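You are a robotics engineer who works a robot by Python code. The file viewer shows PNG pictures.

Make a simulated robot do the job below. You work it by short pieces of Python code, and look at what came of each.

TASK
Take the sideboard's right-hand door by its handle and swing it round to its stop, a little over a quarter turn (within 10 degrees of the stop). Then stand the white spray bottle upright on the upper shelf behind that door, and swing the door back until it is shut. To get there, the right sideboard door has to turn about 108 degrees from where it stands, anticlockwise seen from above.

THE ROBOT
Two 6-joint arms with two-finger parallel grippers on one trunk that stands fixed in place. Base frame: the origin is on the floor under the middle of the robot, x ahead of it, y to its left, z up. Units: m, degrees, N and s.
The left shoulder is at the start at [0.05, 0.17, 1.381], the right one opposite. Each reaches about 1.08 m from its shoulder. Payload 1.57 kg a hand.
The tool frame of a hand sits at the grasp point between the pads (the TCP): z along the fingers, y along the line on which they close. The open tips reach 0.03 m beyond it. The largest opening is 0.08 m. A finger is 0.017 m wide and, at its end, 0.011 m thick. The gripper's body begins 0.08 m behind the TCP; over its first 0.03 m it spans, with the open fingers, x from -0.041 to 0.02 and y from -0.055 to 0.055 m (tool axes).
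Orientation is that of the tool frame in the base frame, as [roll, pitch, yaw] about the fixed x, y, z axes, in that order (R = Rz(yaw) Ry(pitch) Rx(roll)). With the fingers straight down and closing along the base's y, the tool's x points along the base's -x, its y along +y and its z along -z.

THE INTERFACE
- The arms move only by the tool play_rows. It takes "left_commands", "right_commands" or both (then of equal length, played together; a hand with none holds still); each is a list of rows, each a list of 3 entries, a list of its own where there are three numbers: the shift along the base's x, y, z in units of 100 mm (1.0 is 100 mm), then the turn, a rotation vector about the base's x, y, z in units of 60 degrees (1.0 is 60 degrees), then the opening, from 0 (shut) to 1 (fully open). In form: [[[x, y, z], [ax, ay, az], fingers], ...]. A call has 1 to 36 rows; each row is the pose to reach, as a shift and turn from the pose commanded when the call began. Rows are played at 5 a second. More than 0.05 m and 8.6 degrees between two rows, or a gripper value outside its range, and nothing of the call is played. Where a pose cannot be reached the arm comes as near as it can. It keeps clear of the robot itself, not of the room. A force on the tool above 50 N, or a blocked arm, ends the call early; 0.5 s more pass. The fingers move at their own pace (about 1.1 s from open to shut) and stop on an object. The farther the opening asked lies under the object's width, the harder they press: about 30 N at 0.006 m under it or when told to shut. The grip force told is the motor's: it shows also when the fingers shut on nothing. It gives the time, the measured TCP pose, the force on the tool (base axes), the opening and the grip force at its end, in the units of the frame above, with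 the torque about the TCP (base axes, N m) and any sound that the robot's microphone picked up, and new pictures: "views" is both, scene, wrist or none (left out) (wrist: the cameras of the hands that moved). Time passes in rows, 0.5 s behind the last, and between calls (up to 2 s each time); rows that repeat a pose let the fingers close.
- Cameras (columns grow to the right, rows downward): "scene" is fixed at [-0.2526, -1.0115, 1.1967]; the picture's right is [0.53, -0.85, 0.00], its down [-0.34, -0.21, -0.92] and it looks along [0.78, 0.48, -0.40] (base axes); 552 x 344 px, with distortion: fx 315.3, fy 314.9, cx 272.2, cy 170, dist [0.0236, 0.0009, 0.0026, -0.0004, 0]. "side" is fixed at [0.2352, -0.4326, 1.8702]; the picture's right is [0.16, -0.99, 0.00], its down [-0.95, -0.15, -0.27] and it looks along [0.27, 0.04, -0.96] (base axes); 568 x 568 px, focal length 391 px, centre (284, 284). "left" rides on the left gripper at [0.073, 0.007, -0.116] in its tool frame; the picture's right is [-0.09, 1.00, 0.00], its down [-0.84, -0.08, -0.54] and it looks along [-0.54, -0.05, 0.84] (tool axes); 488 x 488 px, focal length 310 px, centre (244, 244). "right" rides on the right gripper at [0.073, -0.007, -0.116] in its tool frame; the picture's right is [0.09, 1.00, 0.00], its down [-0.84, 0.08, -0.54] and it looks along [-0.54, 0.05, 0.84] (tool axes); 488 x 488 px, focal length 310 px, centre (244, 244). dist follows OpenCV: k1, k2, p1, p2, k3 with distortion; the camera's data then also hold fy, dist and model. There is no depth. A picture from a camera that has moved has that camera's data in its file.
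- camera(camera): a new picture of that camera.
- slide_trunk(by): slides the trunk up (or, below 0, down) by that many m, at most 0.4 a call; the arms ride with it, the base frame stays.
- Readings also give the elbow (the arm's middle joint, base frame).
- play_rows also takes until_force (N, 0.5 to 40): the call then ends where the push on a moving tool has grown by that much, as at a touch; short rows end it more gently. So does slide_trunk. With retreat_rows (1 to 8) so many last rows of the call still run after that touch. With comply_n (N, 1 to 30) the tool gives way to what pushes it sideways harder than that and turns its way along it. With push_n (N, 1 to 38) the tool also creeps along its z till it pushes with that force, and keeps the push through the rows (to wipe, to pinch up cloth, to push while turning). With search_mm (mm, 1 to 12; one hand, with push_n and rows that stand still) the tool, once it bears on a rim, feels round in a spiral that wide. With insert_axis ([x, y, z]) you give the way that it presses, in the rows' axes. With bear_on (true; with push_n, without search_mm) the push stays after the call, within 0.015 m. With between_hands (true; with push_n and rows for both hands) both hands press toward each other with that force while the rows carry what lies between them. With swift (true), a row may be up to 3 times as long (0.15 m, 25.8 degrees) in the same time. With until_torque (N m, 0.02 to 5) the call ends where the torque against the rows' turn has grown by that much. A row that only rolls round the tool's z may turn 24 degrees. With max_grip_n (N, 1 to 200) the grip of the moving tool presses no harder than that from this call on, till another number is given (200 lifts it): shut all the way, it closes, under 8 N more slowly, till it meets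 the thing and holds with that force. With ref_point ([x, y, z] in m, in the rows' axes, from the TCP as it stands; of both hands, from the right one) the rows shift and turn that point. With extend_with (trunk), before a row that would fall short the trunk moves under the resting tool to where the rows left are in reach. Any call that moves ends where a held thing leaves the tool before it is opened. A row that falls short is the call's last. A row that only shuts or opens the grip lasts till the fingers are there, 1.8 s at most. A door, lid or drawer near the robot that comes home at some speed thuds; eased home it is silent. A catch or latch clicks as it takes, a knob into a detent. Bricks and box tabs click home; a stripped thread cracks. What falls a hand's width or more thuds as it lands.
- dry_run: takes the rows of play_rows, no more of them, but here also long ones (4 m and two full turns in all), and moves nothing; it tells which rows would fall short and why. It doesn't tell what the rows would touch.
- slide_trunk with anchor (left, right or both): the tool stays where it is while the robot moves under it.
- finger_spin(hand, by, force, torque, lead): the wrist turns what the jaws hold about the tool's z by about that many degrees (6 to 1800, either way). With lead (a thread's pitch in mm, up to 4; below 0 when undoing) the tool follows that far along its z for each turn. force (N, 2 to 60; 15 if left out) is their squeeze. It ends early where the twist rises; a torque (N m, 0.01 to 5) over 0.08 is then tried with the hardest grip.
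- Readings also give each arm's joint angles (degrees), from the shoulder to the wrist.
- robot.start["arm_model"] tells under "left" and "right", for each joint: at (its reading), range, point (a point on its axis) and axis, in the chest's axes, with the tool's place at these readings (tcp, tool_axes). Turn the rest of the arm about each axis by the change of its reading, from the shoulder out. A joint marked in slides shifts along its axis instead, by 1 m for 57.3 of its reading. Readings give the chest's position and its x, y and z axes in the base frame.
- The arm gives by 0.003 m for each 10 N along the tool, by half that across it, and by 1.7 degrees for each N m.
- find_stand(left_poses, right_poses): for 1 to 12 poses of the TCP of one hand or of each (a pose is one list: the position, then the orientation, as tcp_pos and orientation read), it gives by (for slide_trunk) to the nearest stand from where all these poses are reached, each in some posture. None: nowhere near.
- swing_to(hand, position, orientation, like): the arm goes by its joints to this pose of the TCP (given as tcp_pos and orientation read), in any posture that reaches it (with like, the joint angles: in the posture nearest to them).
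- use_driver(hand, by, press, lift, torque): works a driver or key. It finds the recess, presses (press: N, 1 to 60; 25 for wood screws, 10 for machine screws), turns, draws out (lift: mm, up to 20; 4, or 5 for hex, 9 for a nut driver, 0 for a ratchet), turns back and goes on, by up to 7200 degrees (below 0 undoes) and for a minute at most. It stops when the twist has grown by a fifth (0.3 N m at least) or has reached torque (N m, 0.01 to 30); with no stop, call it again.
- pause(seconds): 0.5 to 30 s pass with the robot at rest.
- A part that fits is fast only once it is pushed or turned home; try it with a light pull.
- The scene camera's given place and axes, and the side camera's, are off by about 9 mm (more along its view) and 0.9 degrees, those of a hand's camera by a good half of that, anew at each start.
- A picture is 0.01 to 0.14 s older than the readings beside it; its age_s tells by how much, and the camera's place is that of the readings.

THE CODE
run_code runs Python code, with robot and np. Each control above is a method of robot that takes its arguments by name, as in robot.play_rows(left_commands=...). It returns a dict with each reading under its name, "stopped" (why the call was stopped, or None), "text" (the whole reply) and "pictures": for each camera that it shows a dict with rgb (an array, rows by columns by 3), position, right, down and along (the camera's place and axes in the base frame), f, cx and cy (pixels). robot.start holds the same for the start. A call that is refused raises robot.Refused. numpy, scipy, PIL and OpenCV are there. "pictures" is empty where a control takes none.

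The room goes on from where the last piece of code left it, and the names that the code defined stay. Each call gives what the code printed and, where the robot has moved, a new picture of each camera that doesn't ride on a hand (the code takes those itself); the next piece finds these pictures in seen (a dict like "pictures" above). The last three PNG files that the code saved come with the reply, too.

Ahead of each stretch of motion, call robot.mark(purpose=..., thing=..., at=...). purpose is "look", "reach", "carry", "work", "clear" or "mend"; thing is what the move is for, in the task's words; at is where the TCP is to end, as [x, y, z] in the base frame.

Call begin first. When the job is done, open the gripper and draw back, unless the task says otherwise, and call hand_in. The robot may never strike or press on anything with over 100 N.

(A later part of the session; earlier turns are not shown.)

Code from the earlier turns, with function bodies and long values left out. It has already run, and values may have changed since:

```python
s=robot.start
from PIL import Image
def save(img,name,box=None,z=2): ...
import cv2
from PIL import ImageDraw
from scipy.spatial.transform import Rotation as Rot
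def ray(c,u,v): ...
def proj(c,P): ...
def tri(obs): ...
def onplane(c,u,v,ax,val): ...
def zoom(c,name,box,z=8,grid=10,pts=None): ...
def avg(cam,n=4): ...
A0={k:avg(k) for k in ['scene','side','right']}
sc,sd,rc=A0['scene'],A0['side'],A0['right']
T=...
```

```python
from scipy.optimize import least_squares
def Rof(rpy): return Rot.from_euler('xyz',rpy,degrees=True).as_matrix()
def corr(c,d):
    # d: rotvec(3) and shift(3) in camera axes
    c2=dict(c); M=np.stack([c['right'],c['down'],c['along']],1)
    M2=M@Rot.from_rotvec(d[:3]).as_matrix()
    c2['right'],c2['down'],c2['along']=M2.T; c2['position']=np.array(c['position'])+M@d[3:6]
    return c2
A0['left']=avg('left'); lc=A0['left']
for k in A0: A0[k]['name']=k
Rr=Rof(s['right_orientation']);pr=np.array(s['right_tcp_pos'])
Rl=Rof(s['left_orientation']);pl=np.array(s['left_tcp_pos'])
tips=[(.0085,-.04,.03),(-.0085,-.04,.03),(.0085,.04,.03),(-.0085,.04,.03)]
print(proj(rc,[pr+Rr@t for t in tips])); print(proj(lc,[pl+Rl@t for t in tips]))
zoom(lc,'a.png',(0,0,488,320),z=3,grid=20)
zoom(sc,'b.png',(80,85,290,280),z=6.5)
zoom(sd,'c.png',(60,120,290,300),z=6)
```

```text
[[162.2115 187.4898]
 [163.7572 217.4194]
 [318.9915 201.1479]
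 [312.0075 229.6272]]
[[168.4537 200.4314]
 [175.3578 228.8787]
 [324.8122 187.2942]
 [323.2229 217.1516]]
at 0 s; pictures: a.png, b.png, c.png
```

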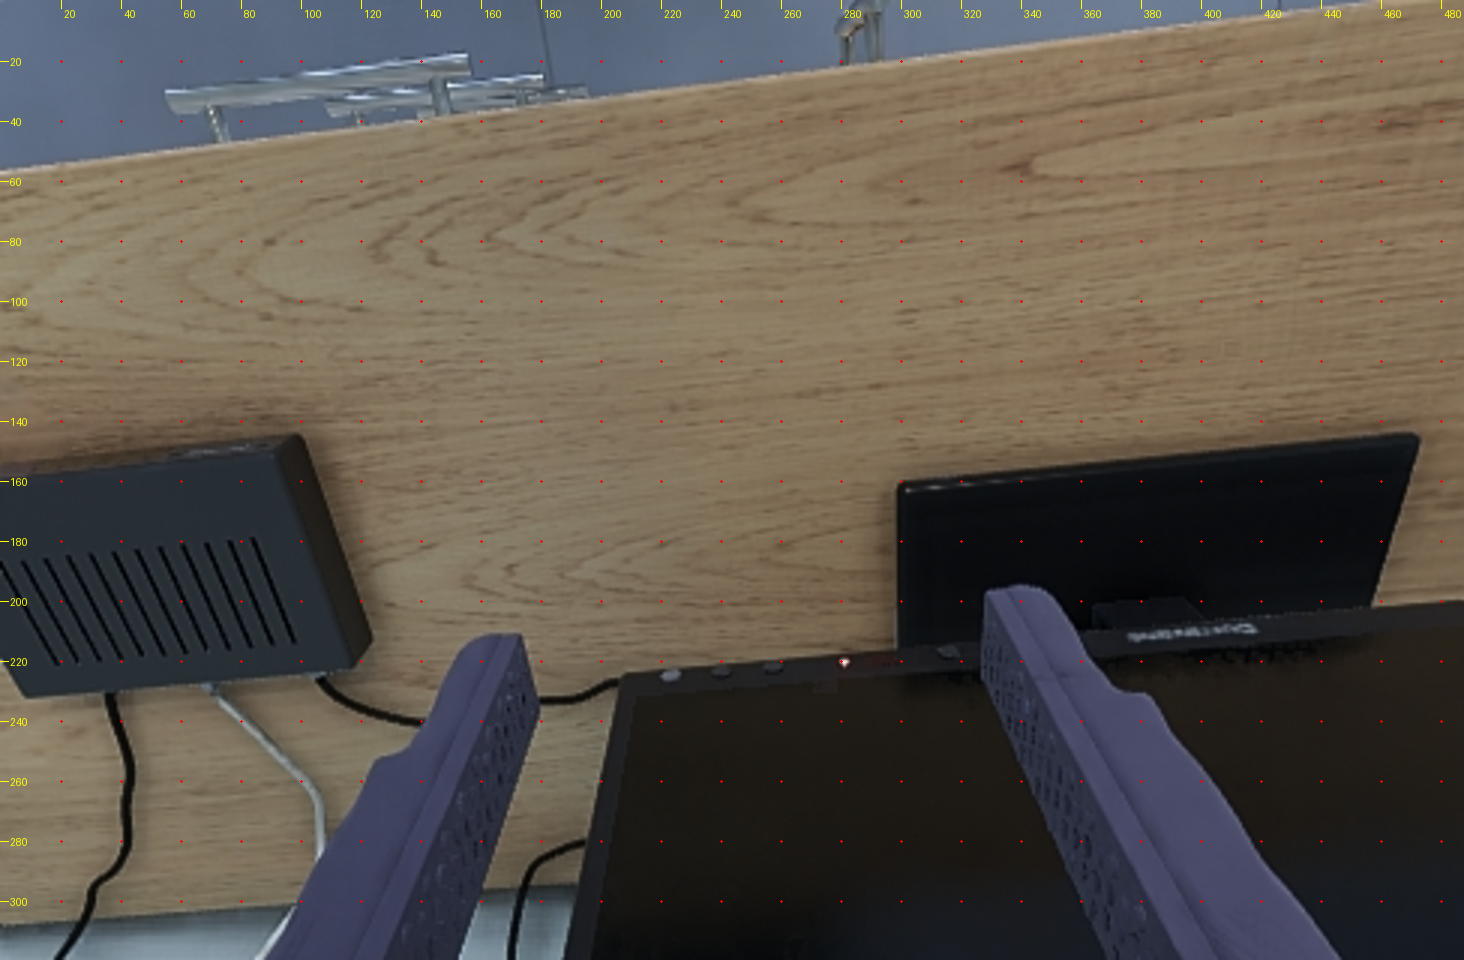

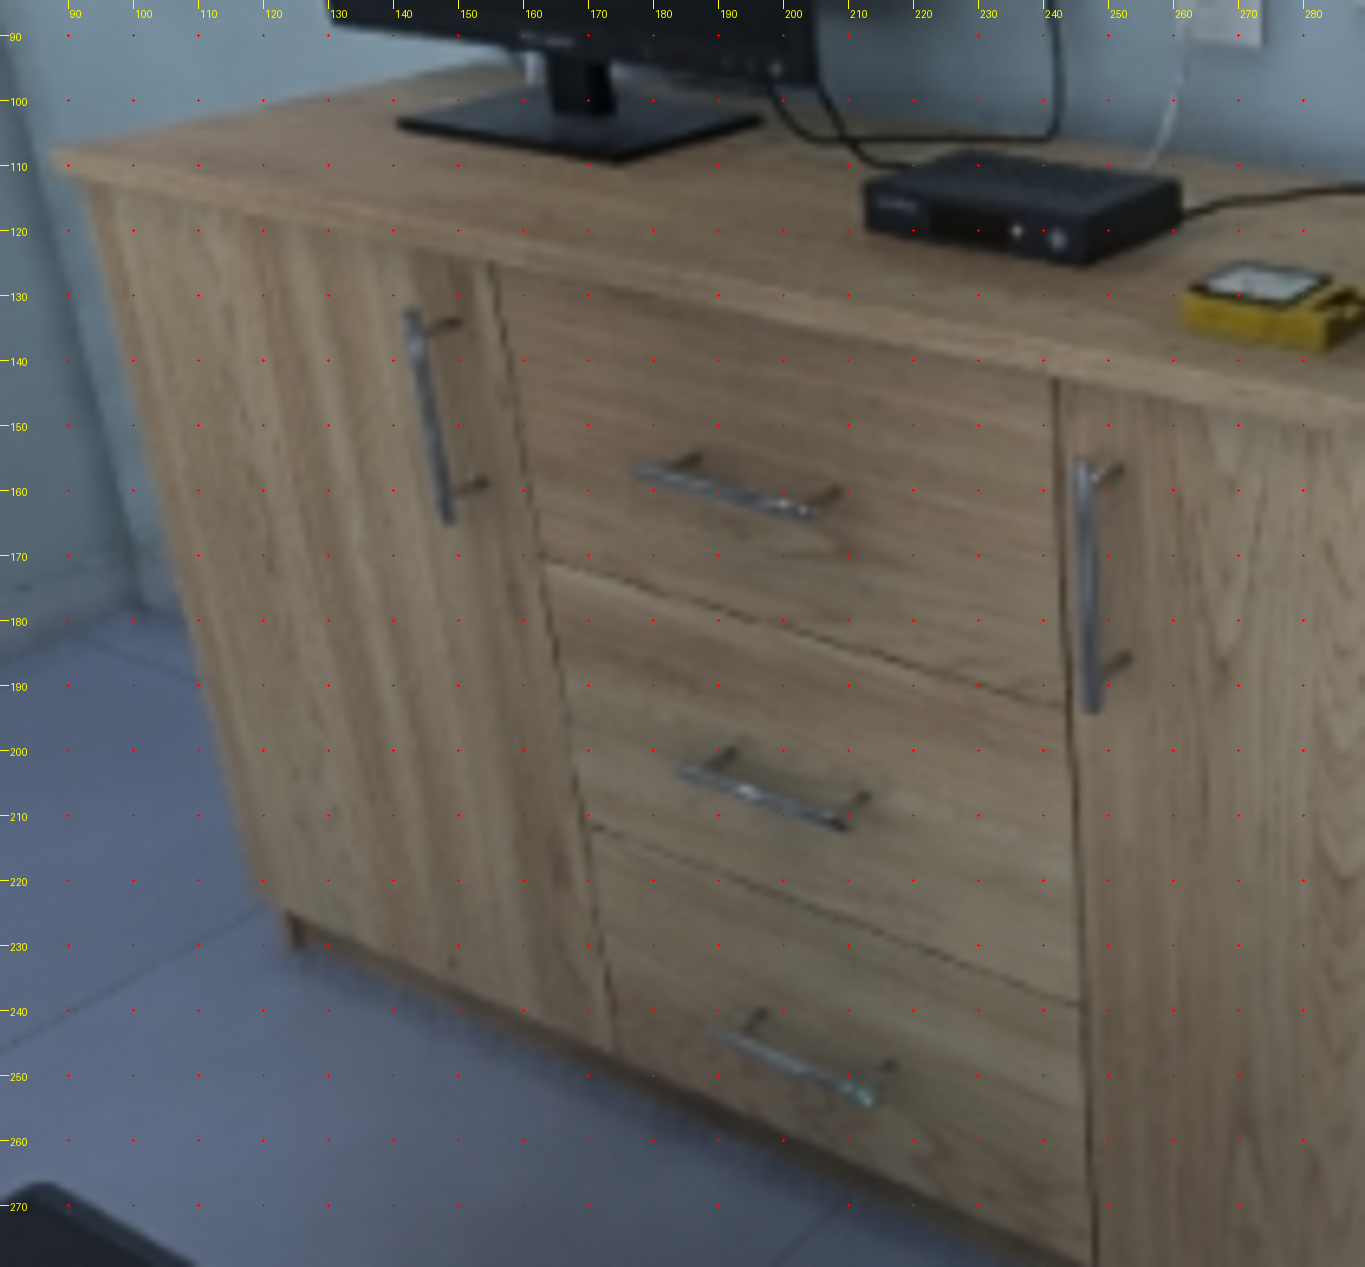

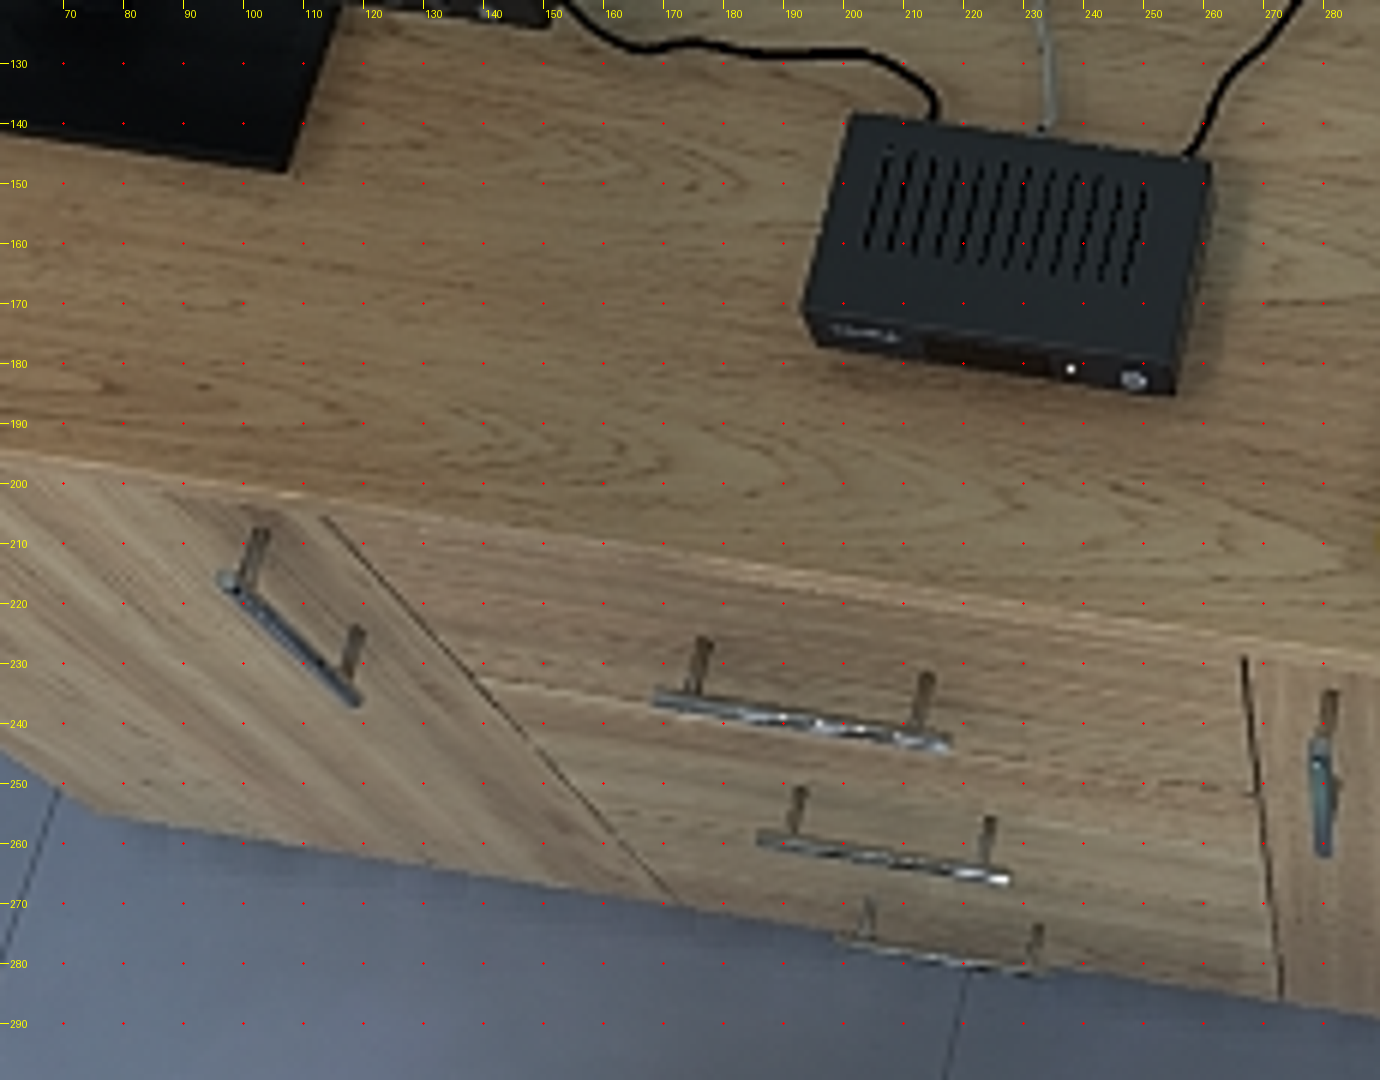

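```python
T['door br']=[(sc,346.6,323.8),(rc,193,147.7)]
T.update({
'd1 R':[(sc,204.3,163.4),(sd,218,243.6),(rc,444,230),(lc,55,33.5)],
'd1 L':[(sc,177.4,156.3),(sd,168.6,235.7),(lc,155.5,21.5)],
'd2 R':[(sc,210.2,211.6),(sd,227.8,266),(rc,400.3,188.5),(lc,108.5,35.3)],
'd2 L':[(sc,183.6,203),(sd,185.7,259),(rc,456,193.3),(lc,180.5,26.5)],
'd3 R':[(sc,214.3,254),(rc,373,163)],
'tvb FR':[(sc,174,109.7),(sd,107.2,148.2),(lc,299,160.3)],
'tvb FL':[(sc,140.7,104),(sd,29,137),(lc,472,144)],
'box FLb':[(sc,212.7,120),(sd,195.7,177.2),(lc,99.5,144.3)],
'box BLt':[(sd,201.3,138.3),(lc,117,222)],
'box led':[(sc,236,120),(sd,238,180.9)],
'box FRb':[(sc,246.3,125.4),(sd,255.3,185.3)],
'dl bot':[(sc,174.2,247.2),(sd,173,270),(rc,441.5,169.7)],
'dl post t':[(sc,149.6,134.2),(sd,103.2,208.2)],
'dl post b':[(sc,153.7,159),(sd,119,224.3)],
'd1 postR':[(sc,208.2,160.3),(sd,214,232),(rc,445.3,242.8)],
'd1 postL':[(sc,186.7,155.2),(sd,177,226.3)],
'd2 postR':[(sc,212.7,207.2),(sd,224.6,256),(rc,402.8,200.5)],
'd2 postL':[(sc,192.1,200.3),(sd,192.9,251),(rc,443.6,204)],
})
known=[(sc,258.9,53.3,pr+Rr@[0,.045,.03]),(sc,293.9,54.4,pr+Rr@[0,-.045,.03]),
(sc,153.5,41.4,pl+Rl@[0,.045,.03]),(sc,168.4,42,pl+Rl@[0,-.045,.03]),
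(sd,45.3,95.5,pl+Rl@[0,.045,.03]),(sd,84,101,pl+Rl@[0,-.045,.03])]
tips=[(.0077,-.04,.03),(-.0077,-.04,.03),(.0077,.04,.03),(-.0077,.04,.03)]
known+= [(rc,u,v,pr+Rr@t) for (u,v),t in zip([(167.7,191),(170,219),(327,203.7),(319.5,230)],tips)]
known+= [(lc,u,v,pl+Rl@t) for (u,v),t in zip([(173.3,211.2),(179.5,236),(328,197),(326.7,224)],tips)]
names=['scene','side','right','left']
keys=list(T)
front=['door bl','door br','door tl','post top base','dl bot','dl post t','dl post b','d1 postR','d1 postL','d2 postR','d2 postL']
top=['top back right','charger fl bot','charger fr bot','tester fr bot','tvb FR','tvb FL']
def res(x):
    D={n:x[6*i:6*i+6] for i,n in enumerate(names)}
    X=dict(zip(keys,x[27:].reshape(-1,3))); r=[]
    C={n:corr(A0[n],D[n]) for n in names}
    for n in names:
        k=1 if n in('scene','side') else .55
        r+=list(D[n][:3]/np.radians(.7*k))+list(D[n][3:]/(np.array([.007,.007,.012])*k))
    for k in keys:
        for c,u,v in T[k]: r+=list((proj(C[c['name']],X[k])[0]-[u,v])/.6)
    for c,u,v,P in known: r+=list((proj(C[c['name']],P)[0]-[u,v])/(.7 if c['name'] in('scene','side') else 2))
    for k in front: r.append((X[k][0]-x[24]-x[25]*X[k][1])/.001)
    for k in top: r.append((X[k][2]-x[26])/.001)
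    r.append((X['door bl'][1]-X['door tl'][1])/.001)
    r+=list((X['handle top'][:2]-X['handle bot'][:2])/.001)
    return np.array(r)
x0=np.r_[np.zeros(24),.7,0,.82,np.concatenate([tri(T[k])[0] for k in keys])]
sol=least_squares(res,x0,loss='soft_l1',x_scale=.01)
x=sol.x;D={n:x[6*i:6*i+6] for i,n in enumerate(names)}
for n in names: print(n,np.degrees(D[n][:3]),D[n][3:])
print(x[24:27],np.sqrt(np.mean(sol.fun**2)))
X=dict(zip(keys,x[27:].reshape(-1,3)))
for k in keys: print(k,X[k])
C0={n:corr(A0[n],D[n]) for n in names}
print('foot',onplane(C0['scene'],347,333.3,2,0), 'top corner',onplane(C0['scene'],370,162,2,x[26]))
```

```text
scene [-0.7082  0.7696  0.6114] [0.0003 0.0034 0.0208]
side [-0.462  -0.2723 -0.3022] [ 0.0001 -0.0021 -0.0053]
right [-0.2685 -0.0043  0.0824] [-0.0035 -0.0015 -0.0006]
left [-0.1101 -0.4745  0.2767] [-0.0007 -0.0045 -0.0016]
[0.7074 0.0012 0.8017] 0.5007892094176791
handle top [ 0.6711 -0.3432  0.7385]
handle bot [ 0.6714 -0.3432  0.5721]
post top base [ 0.7071 -0.3426  0.7213]
top back right [ 1.132  -0.7985  0.8015]
door bl [ 0.7073 -0.2984  0.0742]
door br [ 0.7065 -0.7884  0.0786]
door tl [ 0.7068 -0.2985  0.7688]
batt1 tip [ 0.7393 -0.7232  0.8031]
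batt2 tip [ 0.7387 -0.7515  0.8039]
charger fl bot [ 0.8013 -0.5959  0.8015]
charger fr bot [ 0.8021 -0.6474  0.8018]
tester fr bot [ 0.7544 -0.4601  0.8017]
bottle front bot [ 0.767  -0.5138  0.8033]
head back bot [ 0.7832 -0.5128  1.0246]
head front top [ 0.8636 -0.504   1.066 ]
d1 R [ 0.6703 -0.1348  0.6599]
d1 L [0.6712 0.0337 0.6591]
d2 R [ 0.6687 -0.1344  0.4223]
d2 L [0.669  0.0334 0.4225]
d3 R [ 0.6724 -0.1305  0.1817]
tvb FR [0.8751 0.2426 0.8018]
tvb FL [0.876  0.5006 0.8017]
box FLb [ 0.8207 -0.0563  0.8016]
box BLt [ 0.9363 -0.0554  0.8349]
box led [ 0.818  -0.1924  0.8221]
box FRb [ 0.8211 -0.2435  0.8049]
dl bot [0.7076 0.1992 0.0703]
dl post t [0.7077 0.2448 0.7182]
dl post b [0.7078 0.2462 0.5897]
d1 postR [ 0.7073 -0.1131  0.6563]
d1 postL [0.7076 0.0149 0.6565]
d2 postR [ 0.7072 -0.1132  0.4205]
d2 postL [0.7074 0.015  0.42  ]
foot [ 0.7289 -0.7891  0.    ] top corner [ 0.6921 -0.8002  0.8017]
at 0 s; pictures: none, as the robot has not moved
```

```python
def Rtool(phi,a):
    p,a=np.radians([phi,a])
    z=np.array([np.cos(a)*np.cos(p),np.cos(a)*np.sin(p),-np.sin(a)]);y=np.array([-np.sin(p),np.cos(p),0])
    return np.stack([np.cross(y,z),y,z],1)
def Rz(d): return Rot.from_euler('z',d,degrees=True).as_matrix()
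SH=np.array([.05,-.17])
def armstate(p,R):
    w=p-.22*R[:,2]; d=w[:2]-SH; L=np.linalg.norm(d); u=np.r_[d/L,0]
    return dict(L=round(L,3),dir=round(np.degrees(np.arctan2(d[1],d[0])),1),pitch=round(np.degrees(np.arccos(u@R[:,2])),1),wz=round(w[2],3))
def rows_from(p0,R0,poses):
    out=[]
    for p,R,g in poses:
        out.append([list(map(float,(np.array(p)-p0)/.1)),list(map(float,Rot.from_matrix(R@R0.T).as_rotvec(degrees=True)/60)),float(g)])
    return out
def ease(n): 
    t=np.arange(1,n+1)/n; return t*t*(3-2*t)
def pose(r,h='right'): return np.array(r[h+'_tcp_pos']),Rof(r[h+'_orientation'])
def brief(r):
    print('stopped:',r['stopped']); print('\n'.join(l for l in r['text'].split('\n') if not l.startswith(('left_o','left_m','left_g','left_j','left_e','chest ax'))))
H=np.array([.714,-.786,0]); B0=np.array([.671,-.343,.655]); TILT=25
for al in [0,10,20,30,40,50,60,70,80,90,100,104,108]:
    phi=np.interp(al,[0,25,50,80,108],[10,35,42,32,24])
    b=H+Rz(al)@(B0-H); R=Rtool(phi,TILT); p=b-.012*R[:,2]
    print(al,round(phi,1),round(phi-al),p,armstate(p,R))
Rg=Rtool(10,TILT); ppre=B0-.012*Rg[:,2]-.065*np.array([np.cos(np.radians(10)),np.sin(np.radians(10)),0])
print(ppre,armstate(ppre,Rg))
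w0=pr-.22*Rr[:,2]; w1=ppre-.22*Rg[:,2]; w1[2]=w0[2]
RP=[];LP=[]
for t in ease(13):
    R=Rtool(10*t,90+(TILT-90)*t); RP.append((w0+(w1-w0)*t+.22*R[:,2],R,1-.4*t))
    LP.append((pl+np.array([-.26*t,0,0]),Rl,1))
rr=rows_from(pr,Rr,RP); ll=rows_from(pl,Rl,LP)
print(robot.dry_run(left_commands=ll,right_commands=rr)['text'])
for dz in (-.2,-.4,-.8,-2): print(dz,robot.dry_run(right_commands=[[[0,0,dz],[0,0,0],1]])['text'])
print('base corner',tri([(C0['scene'],86,267),(C0['side'],127,357)]), 'estop',tri([(C0['scene'],96,292),(C0['side'],166,381)]))
```

```text
0 10.0 10 [ 0.6603 -0.3449  0.6601] {'L': np.float64(0.464), 'dir': np.float64(-26.8), 'pitch': np.float64(43.5), 'wz': np.float64(0.753)}
10 20.0 10 [ 0.5845 -0.3609  0.6601] {'L': np.float64(0.433), 'dir': np.float64(-36.7), 'pitch': np.float64(60.2), 'wz': np.float64(0.753)}
20 30.0 10 [ 0.5127 -0.3899  0.6601] {'L': np.float64(0.432), 'dir': np.float64(-47.8), 'pitch': np.float64(78.9), 'wz': np.float64(0.753)}
30 36.4 6 [ 0.4465 -0.4303  0.6601] {'L': np.float64(0.446), 'dir': np.float64(-58.1), 'pitch': np.float64(94.0), 'wz': np.float64(0.753)}
40 39.2 -1 [ 0.3879 -0.4812  0.6601] {'L': np.float64(0.474), 'dir': np.float64(-67.2), 'pitch': np.float64(104.9), 'wz': np.float64(0.753)}
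50 42.0 -8 [ 0.3389 -0.5415  0.6601] {'L': np.float64(0.524), 'dir': np.float64(-74.4), 'pitch': np.float64(113.8), 'wz': np.float64(0.753)}
60 38.7 -21 [ 0.3004 -0.6085  0.6601] {'L': np.float64(0.571), 'dir': np.float64(-80.5), 'pitch': np.float64(116.2), 'wz': np.float64(0.753)}
70 35.3 -35 [ 0.2741 -0.6812  0.6601] {'L': np.float64(0.63), 'dir': np.float64(-84.4), 'pitch': np.float64(116.7), 'wz': np.float64(0.753)}
80 32.0 -48 [ 0.261  -0.7572  0.6601] {'L': np.float64(0.694), 'dir': np.float64(-86.5), 'pitch': np.float64(115.7), 'wz': np.float64(0.753)}
90 29.1 -61 [ 0.2615 -0.8343  0.6601] {'L': np.float64(0.762), 'dir': np.float64(-87.2), 'pitch': np.float64(113.7), 'wz': np.float64(0.753)}
100 26.3 -74 [ 0.2754 -0.9101  0.6601] {'L': np.float64(0.83), 'dir': np.float64(-86.8), 'pitch': np.float64(110.8), 'wz': np.float64(0.753)}
104 25.1 -79 [ 0.2847 -0.9395  0.6601] {'L': np.float64(0.856), 'dir': np.float64(-86.4), 'pitch': np.float64(109.4), 'wz': np.float64(0.753)}
108 24.0 -84 [ 0.296  -0.9682  0.6601] {'L': np.float64(0.882), 'dir': np.float64(-85.8), 'pitch': np.float64(107.9), 'wz': np.float64(0.753)}
[ 0.5963 -0.3562  0.6601] {'L': np.float64(0.414), 'dir': np.float64(-32.3), 'pitch': np.float64(47.9), 'wz': np.float64(0.753)}
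every row is in reach
-0.2 right hand would fall short: row 1 (row 1: the arm can't take that pose from this posture; short by 0.02 m and 0.0 degrees; no clear posture reaches the last pose from here; with extend_with the robot looks for a place from which the rows are in reach)
-0.4 right hand would fall short: row 1 (row 1: the arm can't take that pose from this posture; short by 0.039 m and 0.0 degrees; no clear posture reaches the last pose from here; with extend_with the robot looks for a place from which the rows are in reach)
-0.8 right hand would fall short: row 1 (row 1: the arm can't take that pose from this posture; short by 0.079 m and 0.0 degrees; no clear posture reaches the last pose from here; with extend_with the robot looks for a place from which the rows are in reach)
-2 right hand would fall short: row 1 (row 1: the arm can't take that pose from this posture; short by 0.199 m and 0.0 degrees; the last pose is in reach with the trunk moved by -0.2 m; with extend_with the robot looks for a place from which the rows are in reach)
base corner (array([0.2689, 0.2286, 0.2527]), [0.0032, 0.0032]) estop (array([0.2014, 0.0442, 0.2656]), [0.0023, 0.0023])
at 0 s; pictures: scene, side
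```

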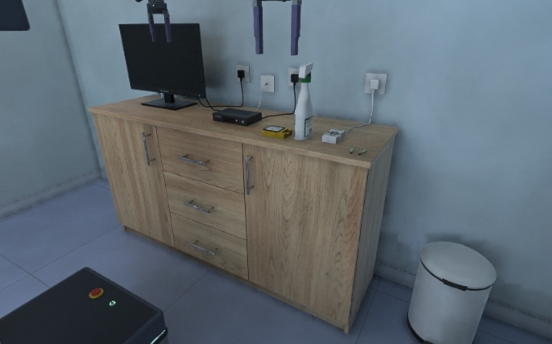

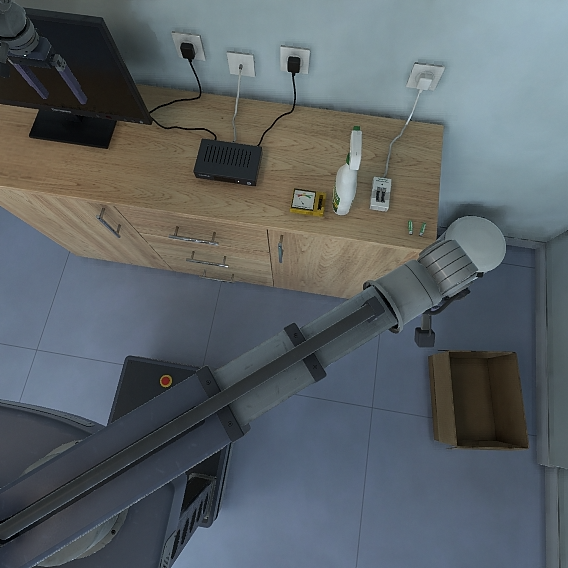

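```python
def cam(n,k=3):
    c=corr(avg(n,k),D[n]); c['name']=n; return c
def rawcam(n,k=3):
    c=avg(n,k); c['name']=n; return c
robot.mark(purpose='reach',thing="handle of the sideboard's right-hand door",at=[float(v) for v in ppre])
r=robot.play_rows(left_commands=ll,right_commands=rr); brief(r)
assert r['stopped'] is None and r['left_tcp_pos'][0]<.55
r=robot.slide_trunk(by=-.30); brief(r); r1=r
A1={k:rawcam(k) for k in ['right','scene','side']}
assert r['stopped'] is None
zoom(A1['right'],'a.png',(0,0,488,488),z=2.6,grid=20,pts=proj(corr(A1['right'],D['right']),[X[k] for k in ['head back bot','head front top','bottle front bot','box led','box FLb','box FRb','tester fr bot']]))
```

```text
stopped: None
time_s: 3.5
left_tcp_pos: [0.533, 0.1698, 1.1599]
left_ft_force: [-0.2, -0.4, 0.1]
right_tcp_pos: [0.5968, -0.3545, 1.2863]
right_orientation: [-179.7, 65.0, -169.9]
right_ft_force: [1.0, 0.5, -0.3]
right_moment: [-0.04, 0.0, 0.02]
right_gripper_width: 0.0489
right_gripper_force: 0.1
right_joint angles: [31.8, 0.0, 0.4, 0.4, 54.9, -47.3, -64.7]
right_elbow: [0.3145, -0.3352, 1.3806]
left joints allow a turn about the tool's z of: [170.0, -170.0]
right joints allow a turn about the tool's z of: [230.0, -100.0]
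trunk travel left (down, up): [-0.886, 0.084]
chest position: [-0.0004, -0.0004, 1.38]
stopped: None
time_s: 7.3
left_tcp_pos: [0.5335, 0.1701, 0.8597]
left_ft_force: [0.1, 0.3, 0.3]
right_tcp_pos: [0.5978, -0.3528, 0.988]
right_orientation: [-179.7, 65.1, -169.9]
right_ft_force: [0.0, 1.3, -0.3]
right_moment: [0.0, 0.02, -0.03]
right_gripper_width: 0.0489
right_gripper_force: 0.1
right_joint angles: [31.8, 0.0, 0.4, 0.4, 55.0, -47.2, -64.8]
right_elbow: [0.3146, -0.3336, 1.0789]
trunk travel left (down, up): [-0.586, 0.384]
chest position: [0.0006, -0.0006, 1.0803]
at 7 s; pictures: scene, side, a.png
```

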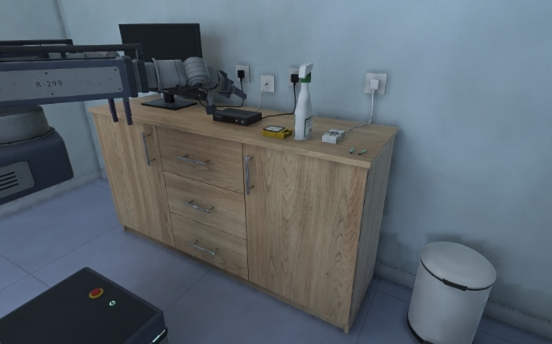

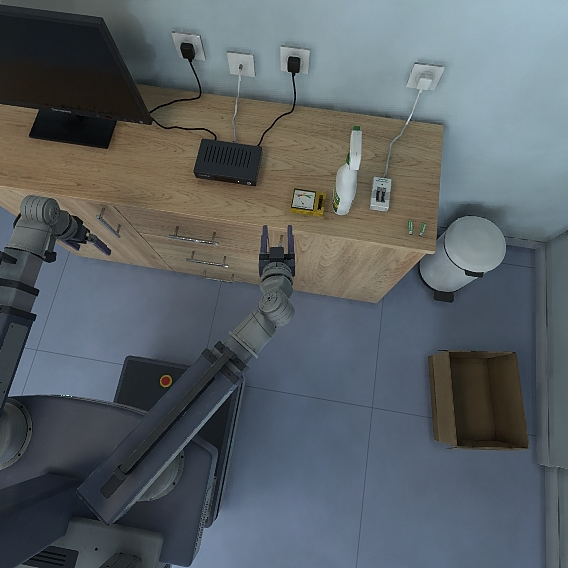

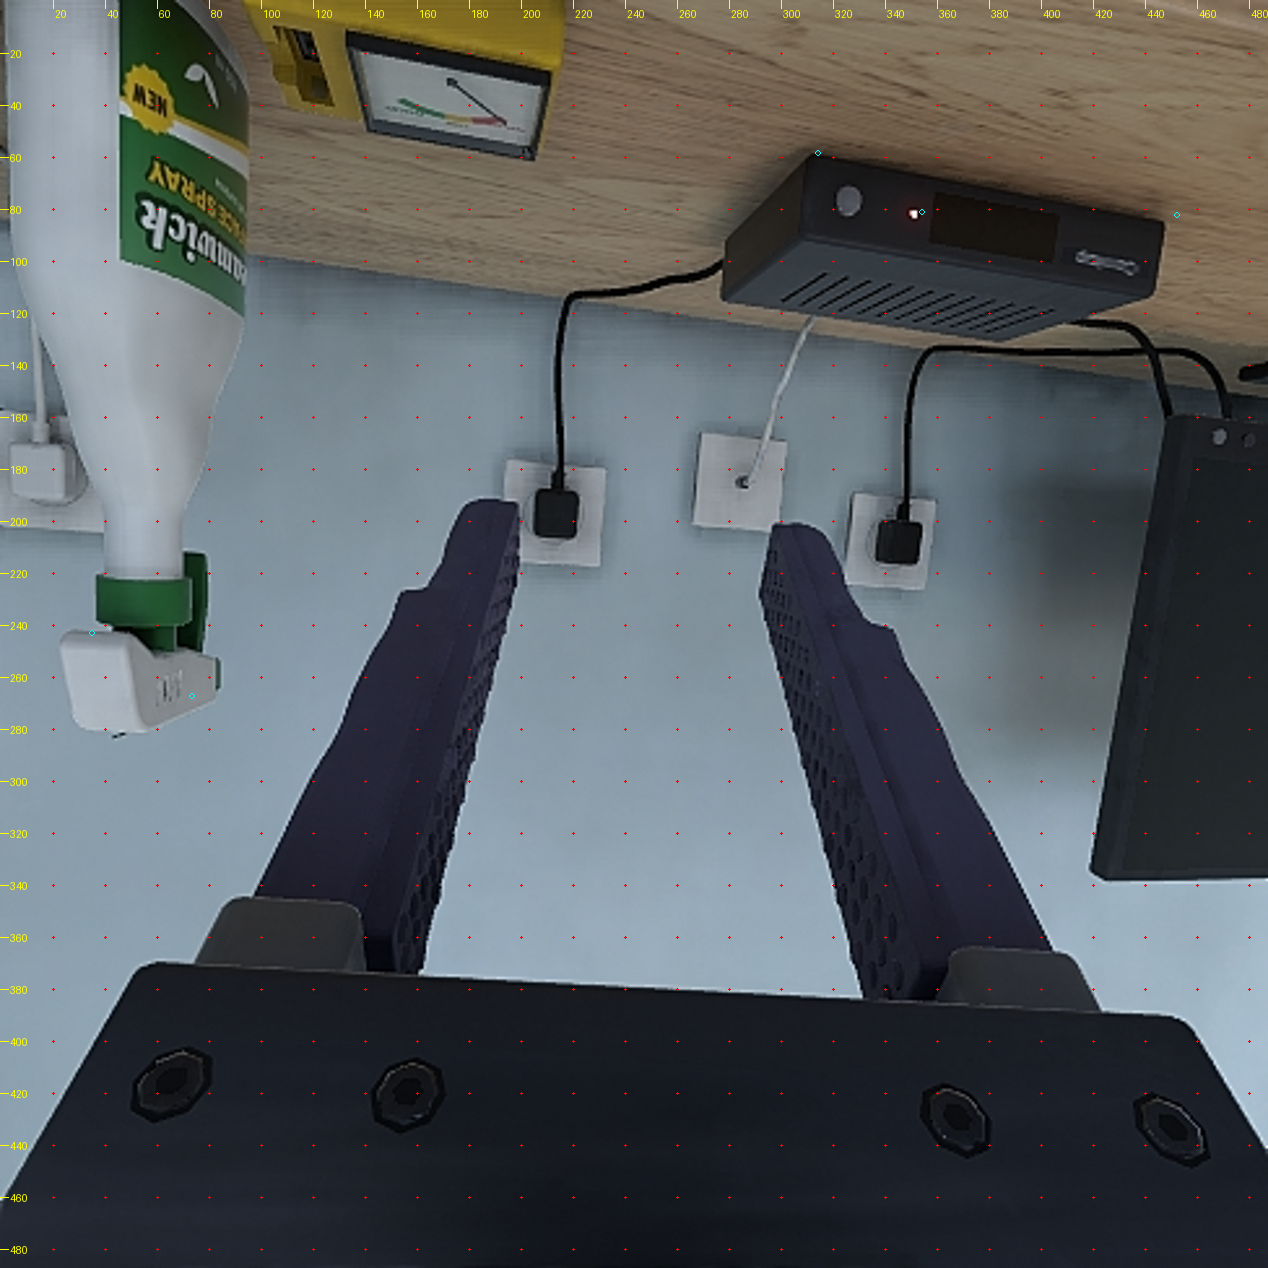

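```python
r=robot.slide_trunk(by=-.327); brief(r); r2=r
A2={k:rawcam(k) for k in ['right','scene','side','left']}
zoom(A2['right'],'a.png',(0,0,488,488),z=2.6,grid=20,pts=proj(corr(A2['right'],D['right']),[X[k] for k in ['handle top','handle bot','post top base','door tl','d1 R','d1 postR']]+[B0]))
zoom(A2['left'],'b.png',(0,0,488,488),z=1.5,grid=40)
p,R=pose(r)
zoom(A2['scene'],'c.png',(170,130,290,220),z=9,pts=proj(C0['scene'],[p+R@[0,d,.03] for d in(-.03,.03)]))
```

```text
stopped: None
time_s: 11.4
left_tcp_pos: [0.5325, 0.1695, 0.5327]
left_ft_force: [0.0, 0.4, -0.8]
right_tcp_pos: [0.5982, -0.3536, 0.6605]
right_orientation: [-179.7, 65.1, -169.9]
right_ft_force: [0.9, -0.1, 0.0]
right_moment: [0.01, 0.01, -0.03]
right_gripper_width: 0.0489
right_gripper_force: 0.1
right_joint angles: [31.8, 0.0, 0.4, 0.4, 55.0, -47.2, -64.7]
right_elbow: [0.3143, -0.3358, 0.754]
trunk travel left (down, up): [-0.259, 0.711]
chest position: [-0.001, -0.0006, 0.7519]
at 11 s; pictures: scene, side, a.png, b.png, c.png
```

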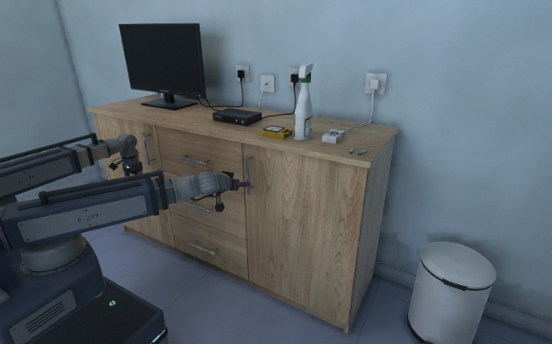

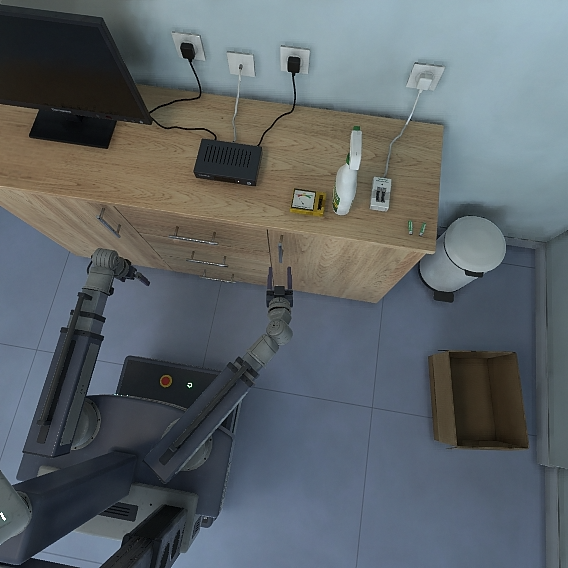

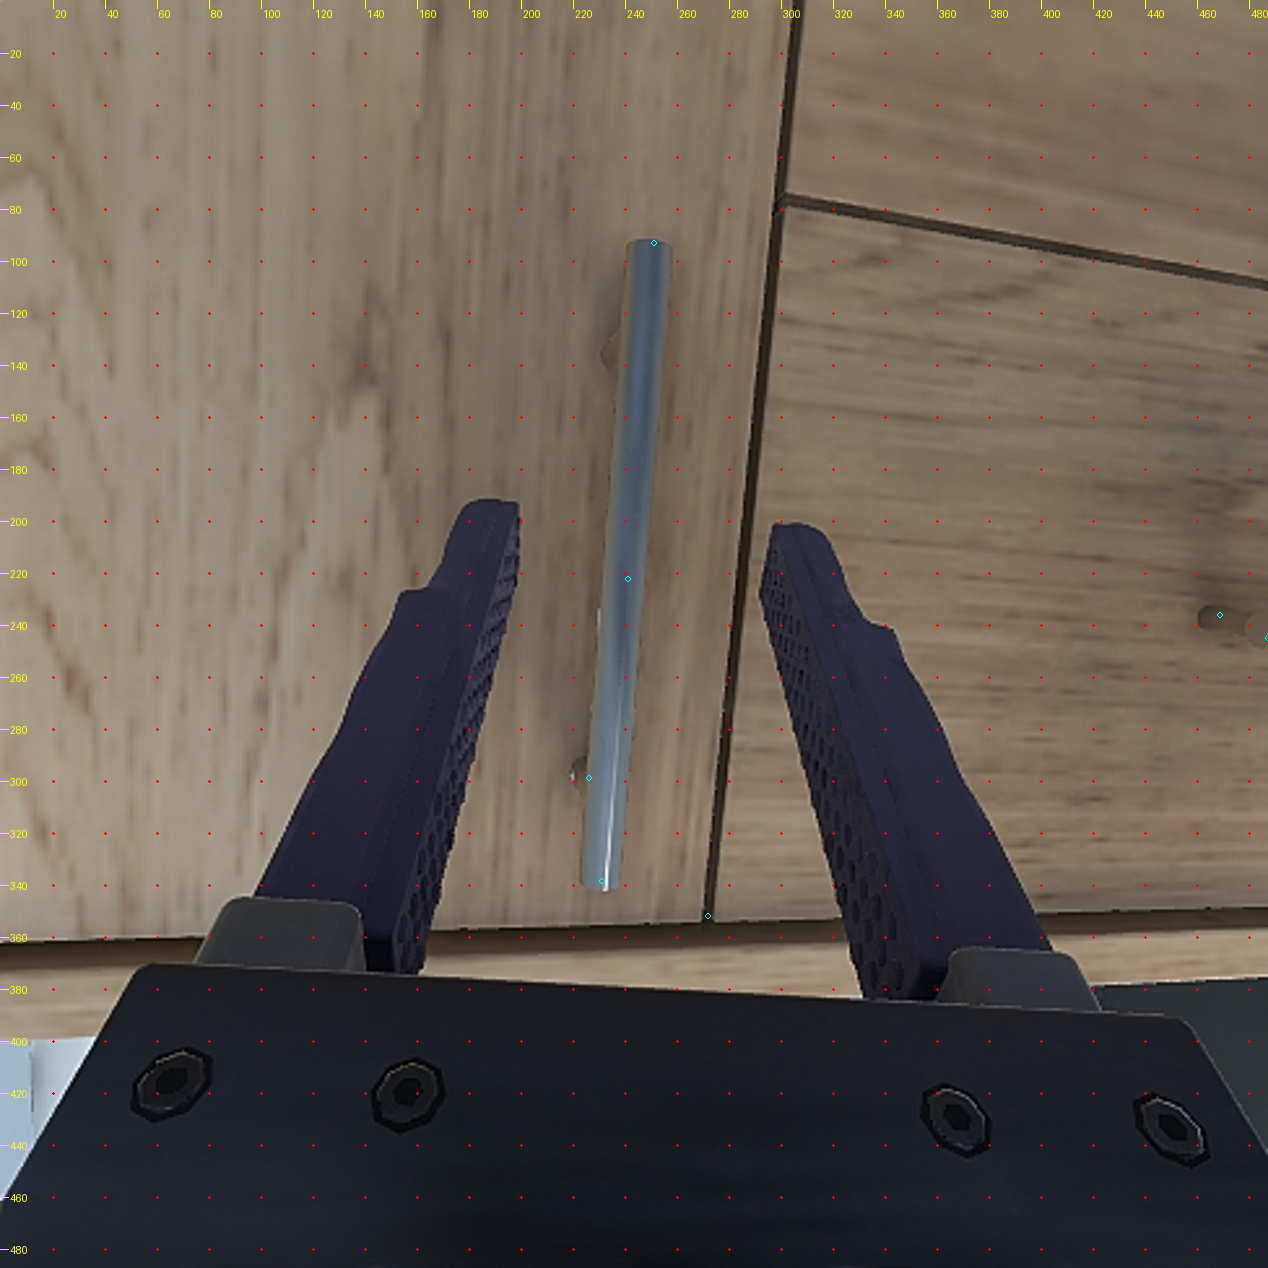

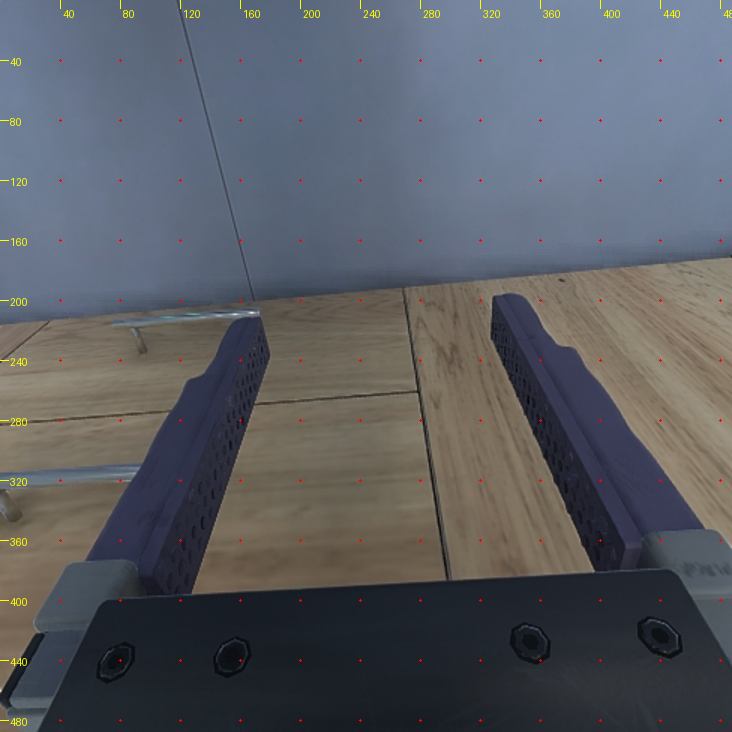

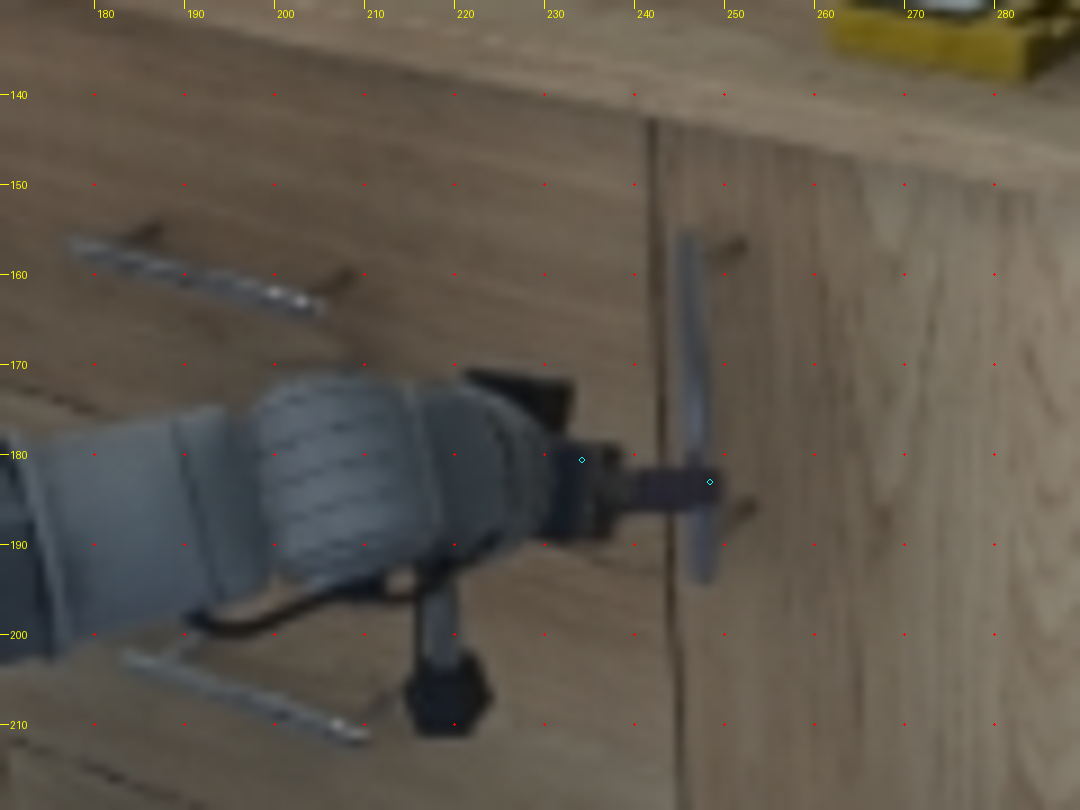

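```python
c1=A1['right'];c2=A2['right']
T['handle top'].append((c2,230.2,339.3)); T['handle bot'].append((c2,249.2,94.5)); T['post top base'].append((c2,224.3,297))
T['d1 postR'].append((c2,465,237)); T['box led'].append((c1,351,81.8))
T['head back bot'].append((c1,35,243.5))
T['tv br']=[(sc,205,98),(sd,151.5,124.3),(lc,206.5,224.5),(c1,449.5,158.3)]
T['tv tr']=[(sc,199,23.3),(sd,101.6,17.5),(c1,420,337)]
T['tester c1']=[(sd,312.8,210.3),(rc,324.3,298.3),(c1,132.5,11.3)]
T['tester c2']=[(sd,315.5,190.3),(rc,317.7,321),(c1,140.3,49.5)]
T['tester c3']=[(sd,293.5,187.7),(rc,349.5,323.3),(c1,205.5,61)]
T['gap x']=[(sc,243.7,193.8),(c2,300,76)]
p2,R2=pose(r2)
known.append((sc,248.8,184,p2+R2@[0,-.03,.03]))
keys=list(T); front.append('gap x')
def res(x):
    D={n:x[6*i:6*i+6] for i,n in enumerate(names)}
    X=dict(zip(keys,x[27:].reshape(-1,3))); r=[]; cache={}
    def CC(c):
        if id(c) not in cache: cache[id(c)]=corr(c,D[c['name']])
        return cache[id(c)]
    for n in names:
        k=1 if n in('scene','side') else .55
        r+=list(D[n][:3]/np.radians(.7*k))+list(D[n][3:]/(np.array([.007,.007,.012])*k))
    for k in keys:
        for c,u,v in T[k]: r+=list((proj(CC(c),X[k])[0]-[u,v])/(1.5 if (c is c1 or c is c2) else .6))
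    for c,u,v,P in known: r+=list((proj(CC(c),P)[0]-[u,v])/(.7 if c['name'] in('scene','side') else 1.5))
    for k in front: r.append((X[k][0]-x[24]-x[25]*X[k][1])/.001)
    for k in top: r.append((X[k][2]-x[26])/.001)
    r.append((X['door bl'][1]-X['door tl'][1])/.001);r.append((X['gap x'][1]-X['door tl'][1])/.001)
    r+=list((X['handle top'][:2]-X['handle bot'][:2])/.001)
    return np.array(r)
x0=np.r_[x[:27],np.concatenate([tri([(corr(c,D[c['name']]),u,v) for c,u,v in T[k]])[0] for k in keys])]
sol=least_squares(res,x0,loss='soft_l1',x_scale=.01,max_nfev=40)
x=sol.x;D={n:x[6*i:6*i+6] for i,n in enumerate(names)}
for n in names: print(n,np.degrees(D[n][:3]),D[n][3:])
print(x[24:27],np.sqrt(np.mean(sol.fun**2)))
X=dict(zip(keys,x[27:].reshape(-1,3)))
for k in ['handle top','handle bot','post top base','door bl','door br','door tl','bottle front bot','head back bot','head front top','dl bot']: print(k,X[k])
C0={n:corr(A0[n],D[n]) for n in names}
print('door br side',onplane(C0['side'],377,302.5,0,x[24]))
zoom(A2['side'],'a.png',(240,220,450,360),z=6)
zoom(A1['side'],'b.png',(240,210,320,340),z=8,pts=proj(C0['side'],[pose(r1)[0]+pose(r1)[1]@[0,d,.03] for d in(-.03,.03)]))
```

```text
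scene [-0.6126  0.7934  0.5872] [0.     0.0047 0.0208]
side [-0.3893 -0.2887 -0.2573] [ 0.0009 -0.0005 -0.0051]
right [-0.2907 -0.0758  0.1706] [-0.0028 -0.0014 -0.0025]
left [-0.2242 -0.6249  0.317 ] [-0.0003 -0.0047 -0.0023]
[0.7078 0.002  0.8031] 0.620337279930249
handle top [ 0.6708 -0.3437  0.7399]
handle bot [ 0.6711 -0.3437  0.5725]
post top base [ 0.7074 -0.3435  0.7208]
door bl [ 0.7075 -0.2983  0.0759]
door br [ 0.7062 -0.7886  0.0807]
door tl [ 0.707  -0.2983  0.7694]
bottle front bot [ 0.7666 -0.5142  0.8046]
head back bot [ 0.7825 -0.5135  1.0251]
head front top [ 0.8624 -0.5048  1.0671]
dl bot [0.7082 0.1982 0.0729]
door br side [ 0.7078 -0.7941  0.073 ]
at 11 s; pictures: a.png, b.png
```

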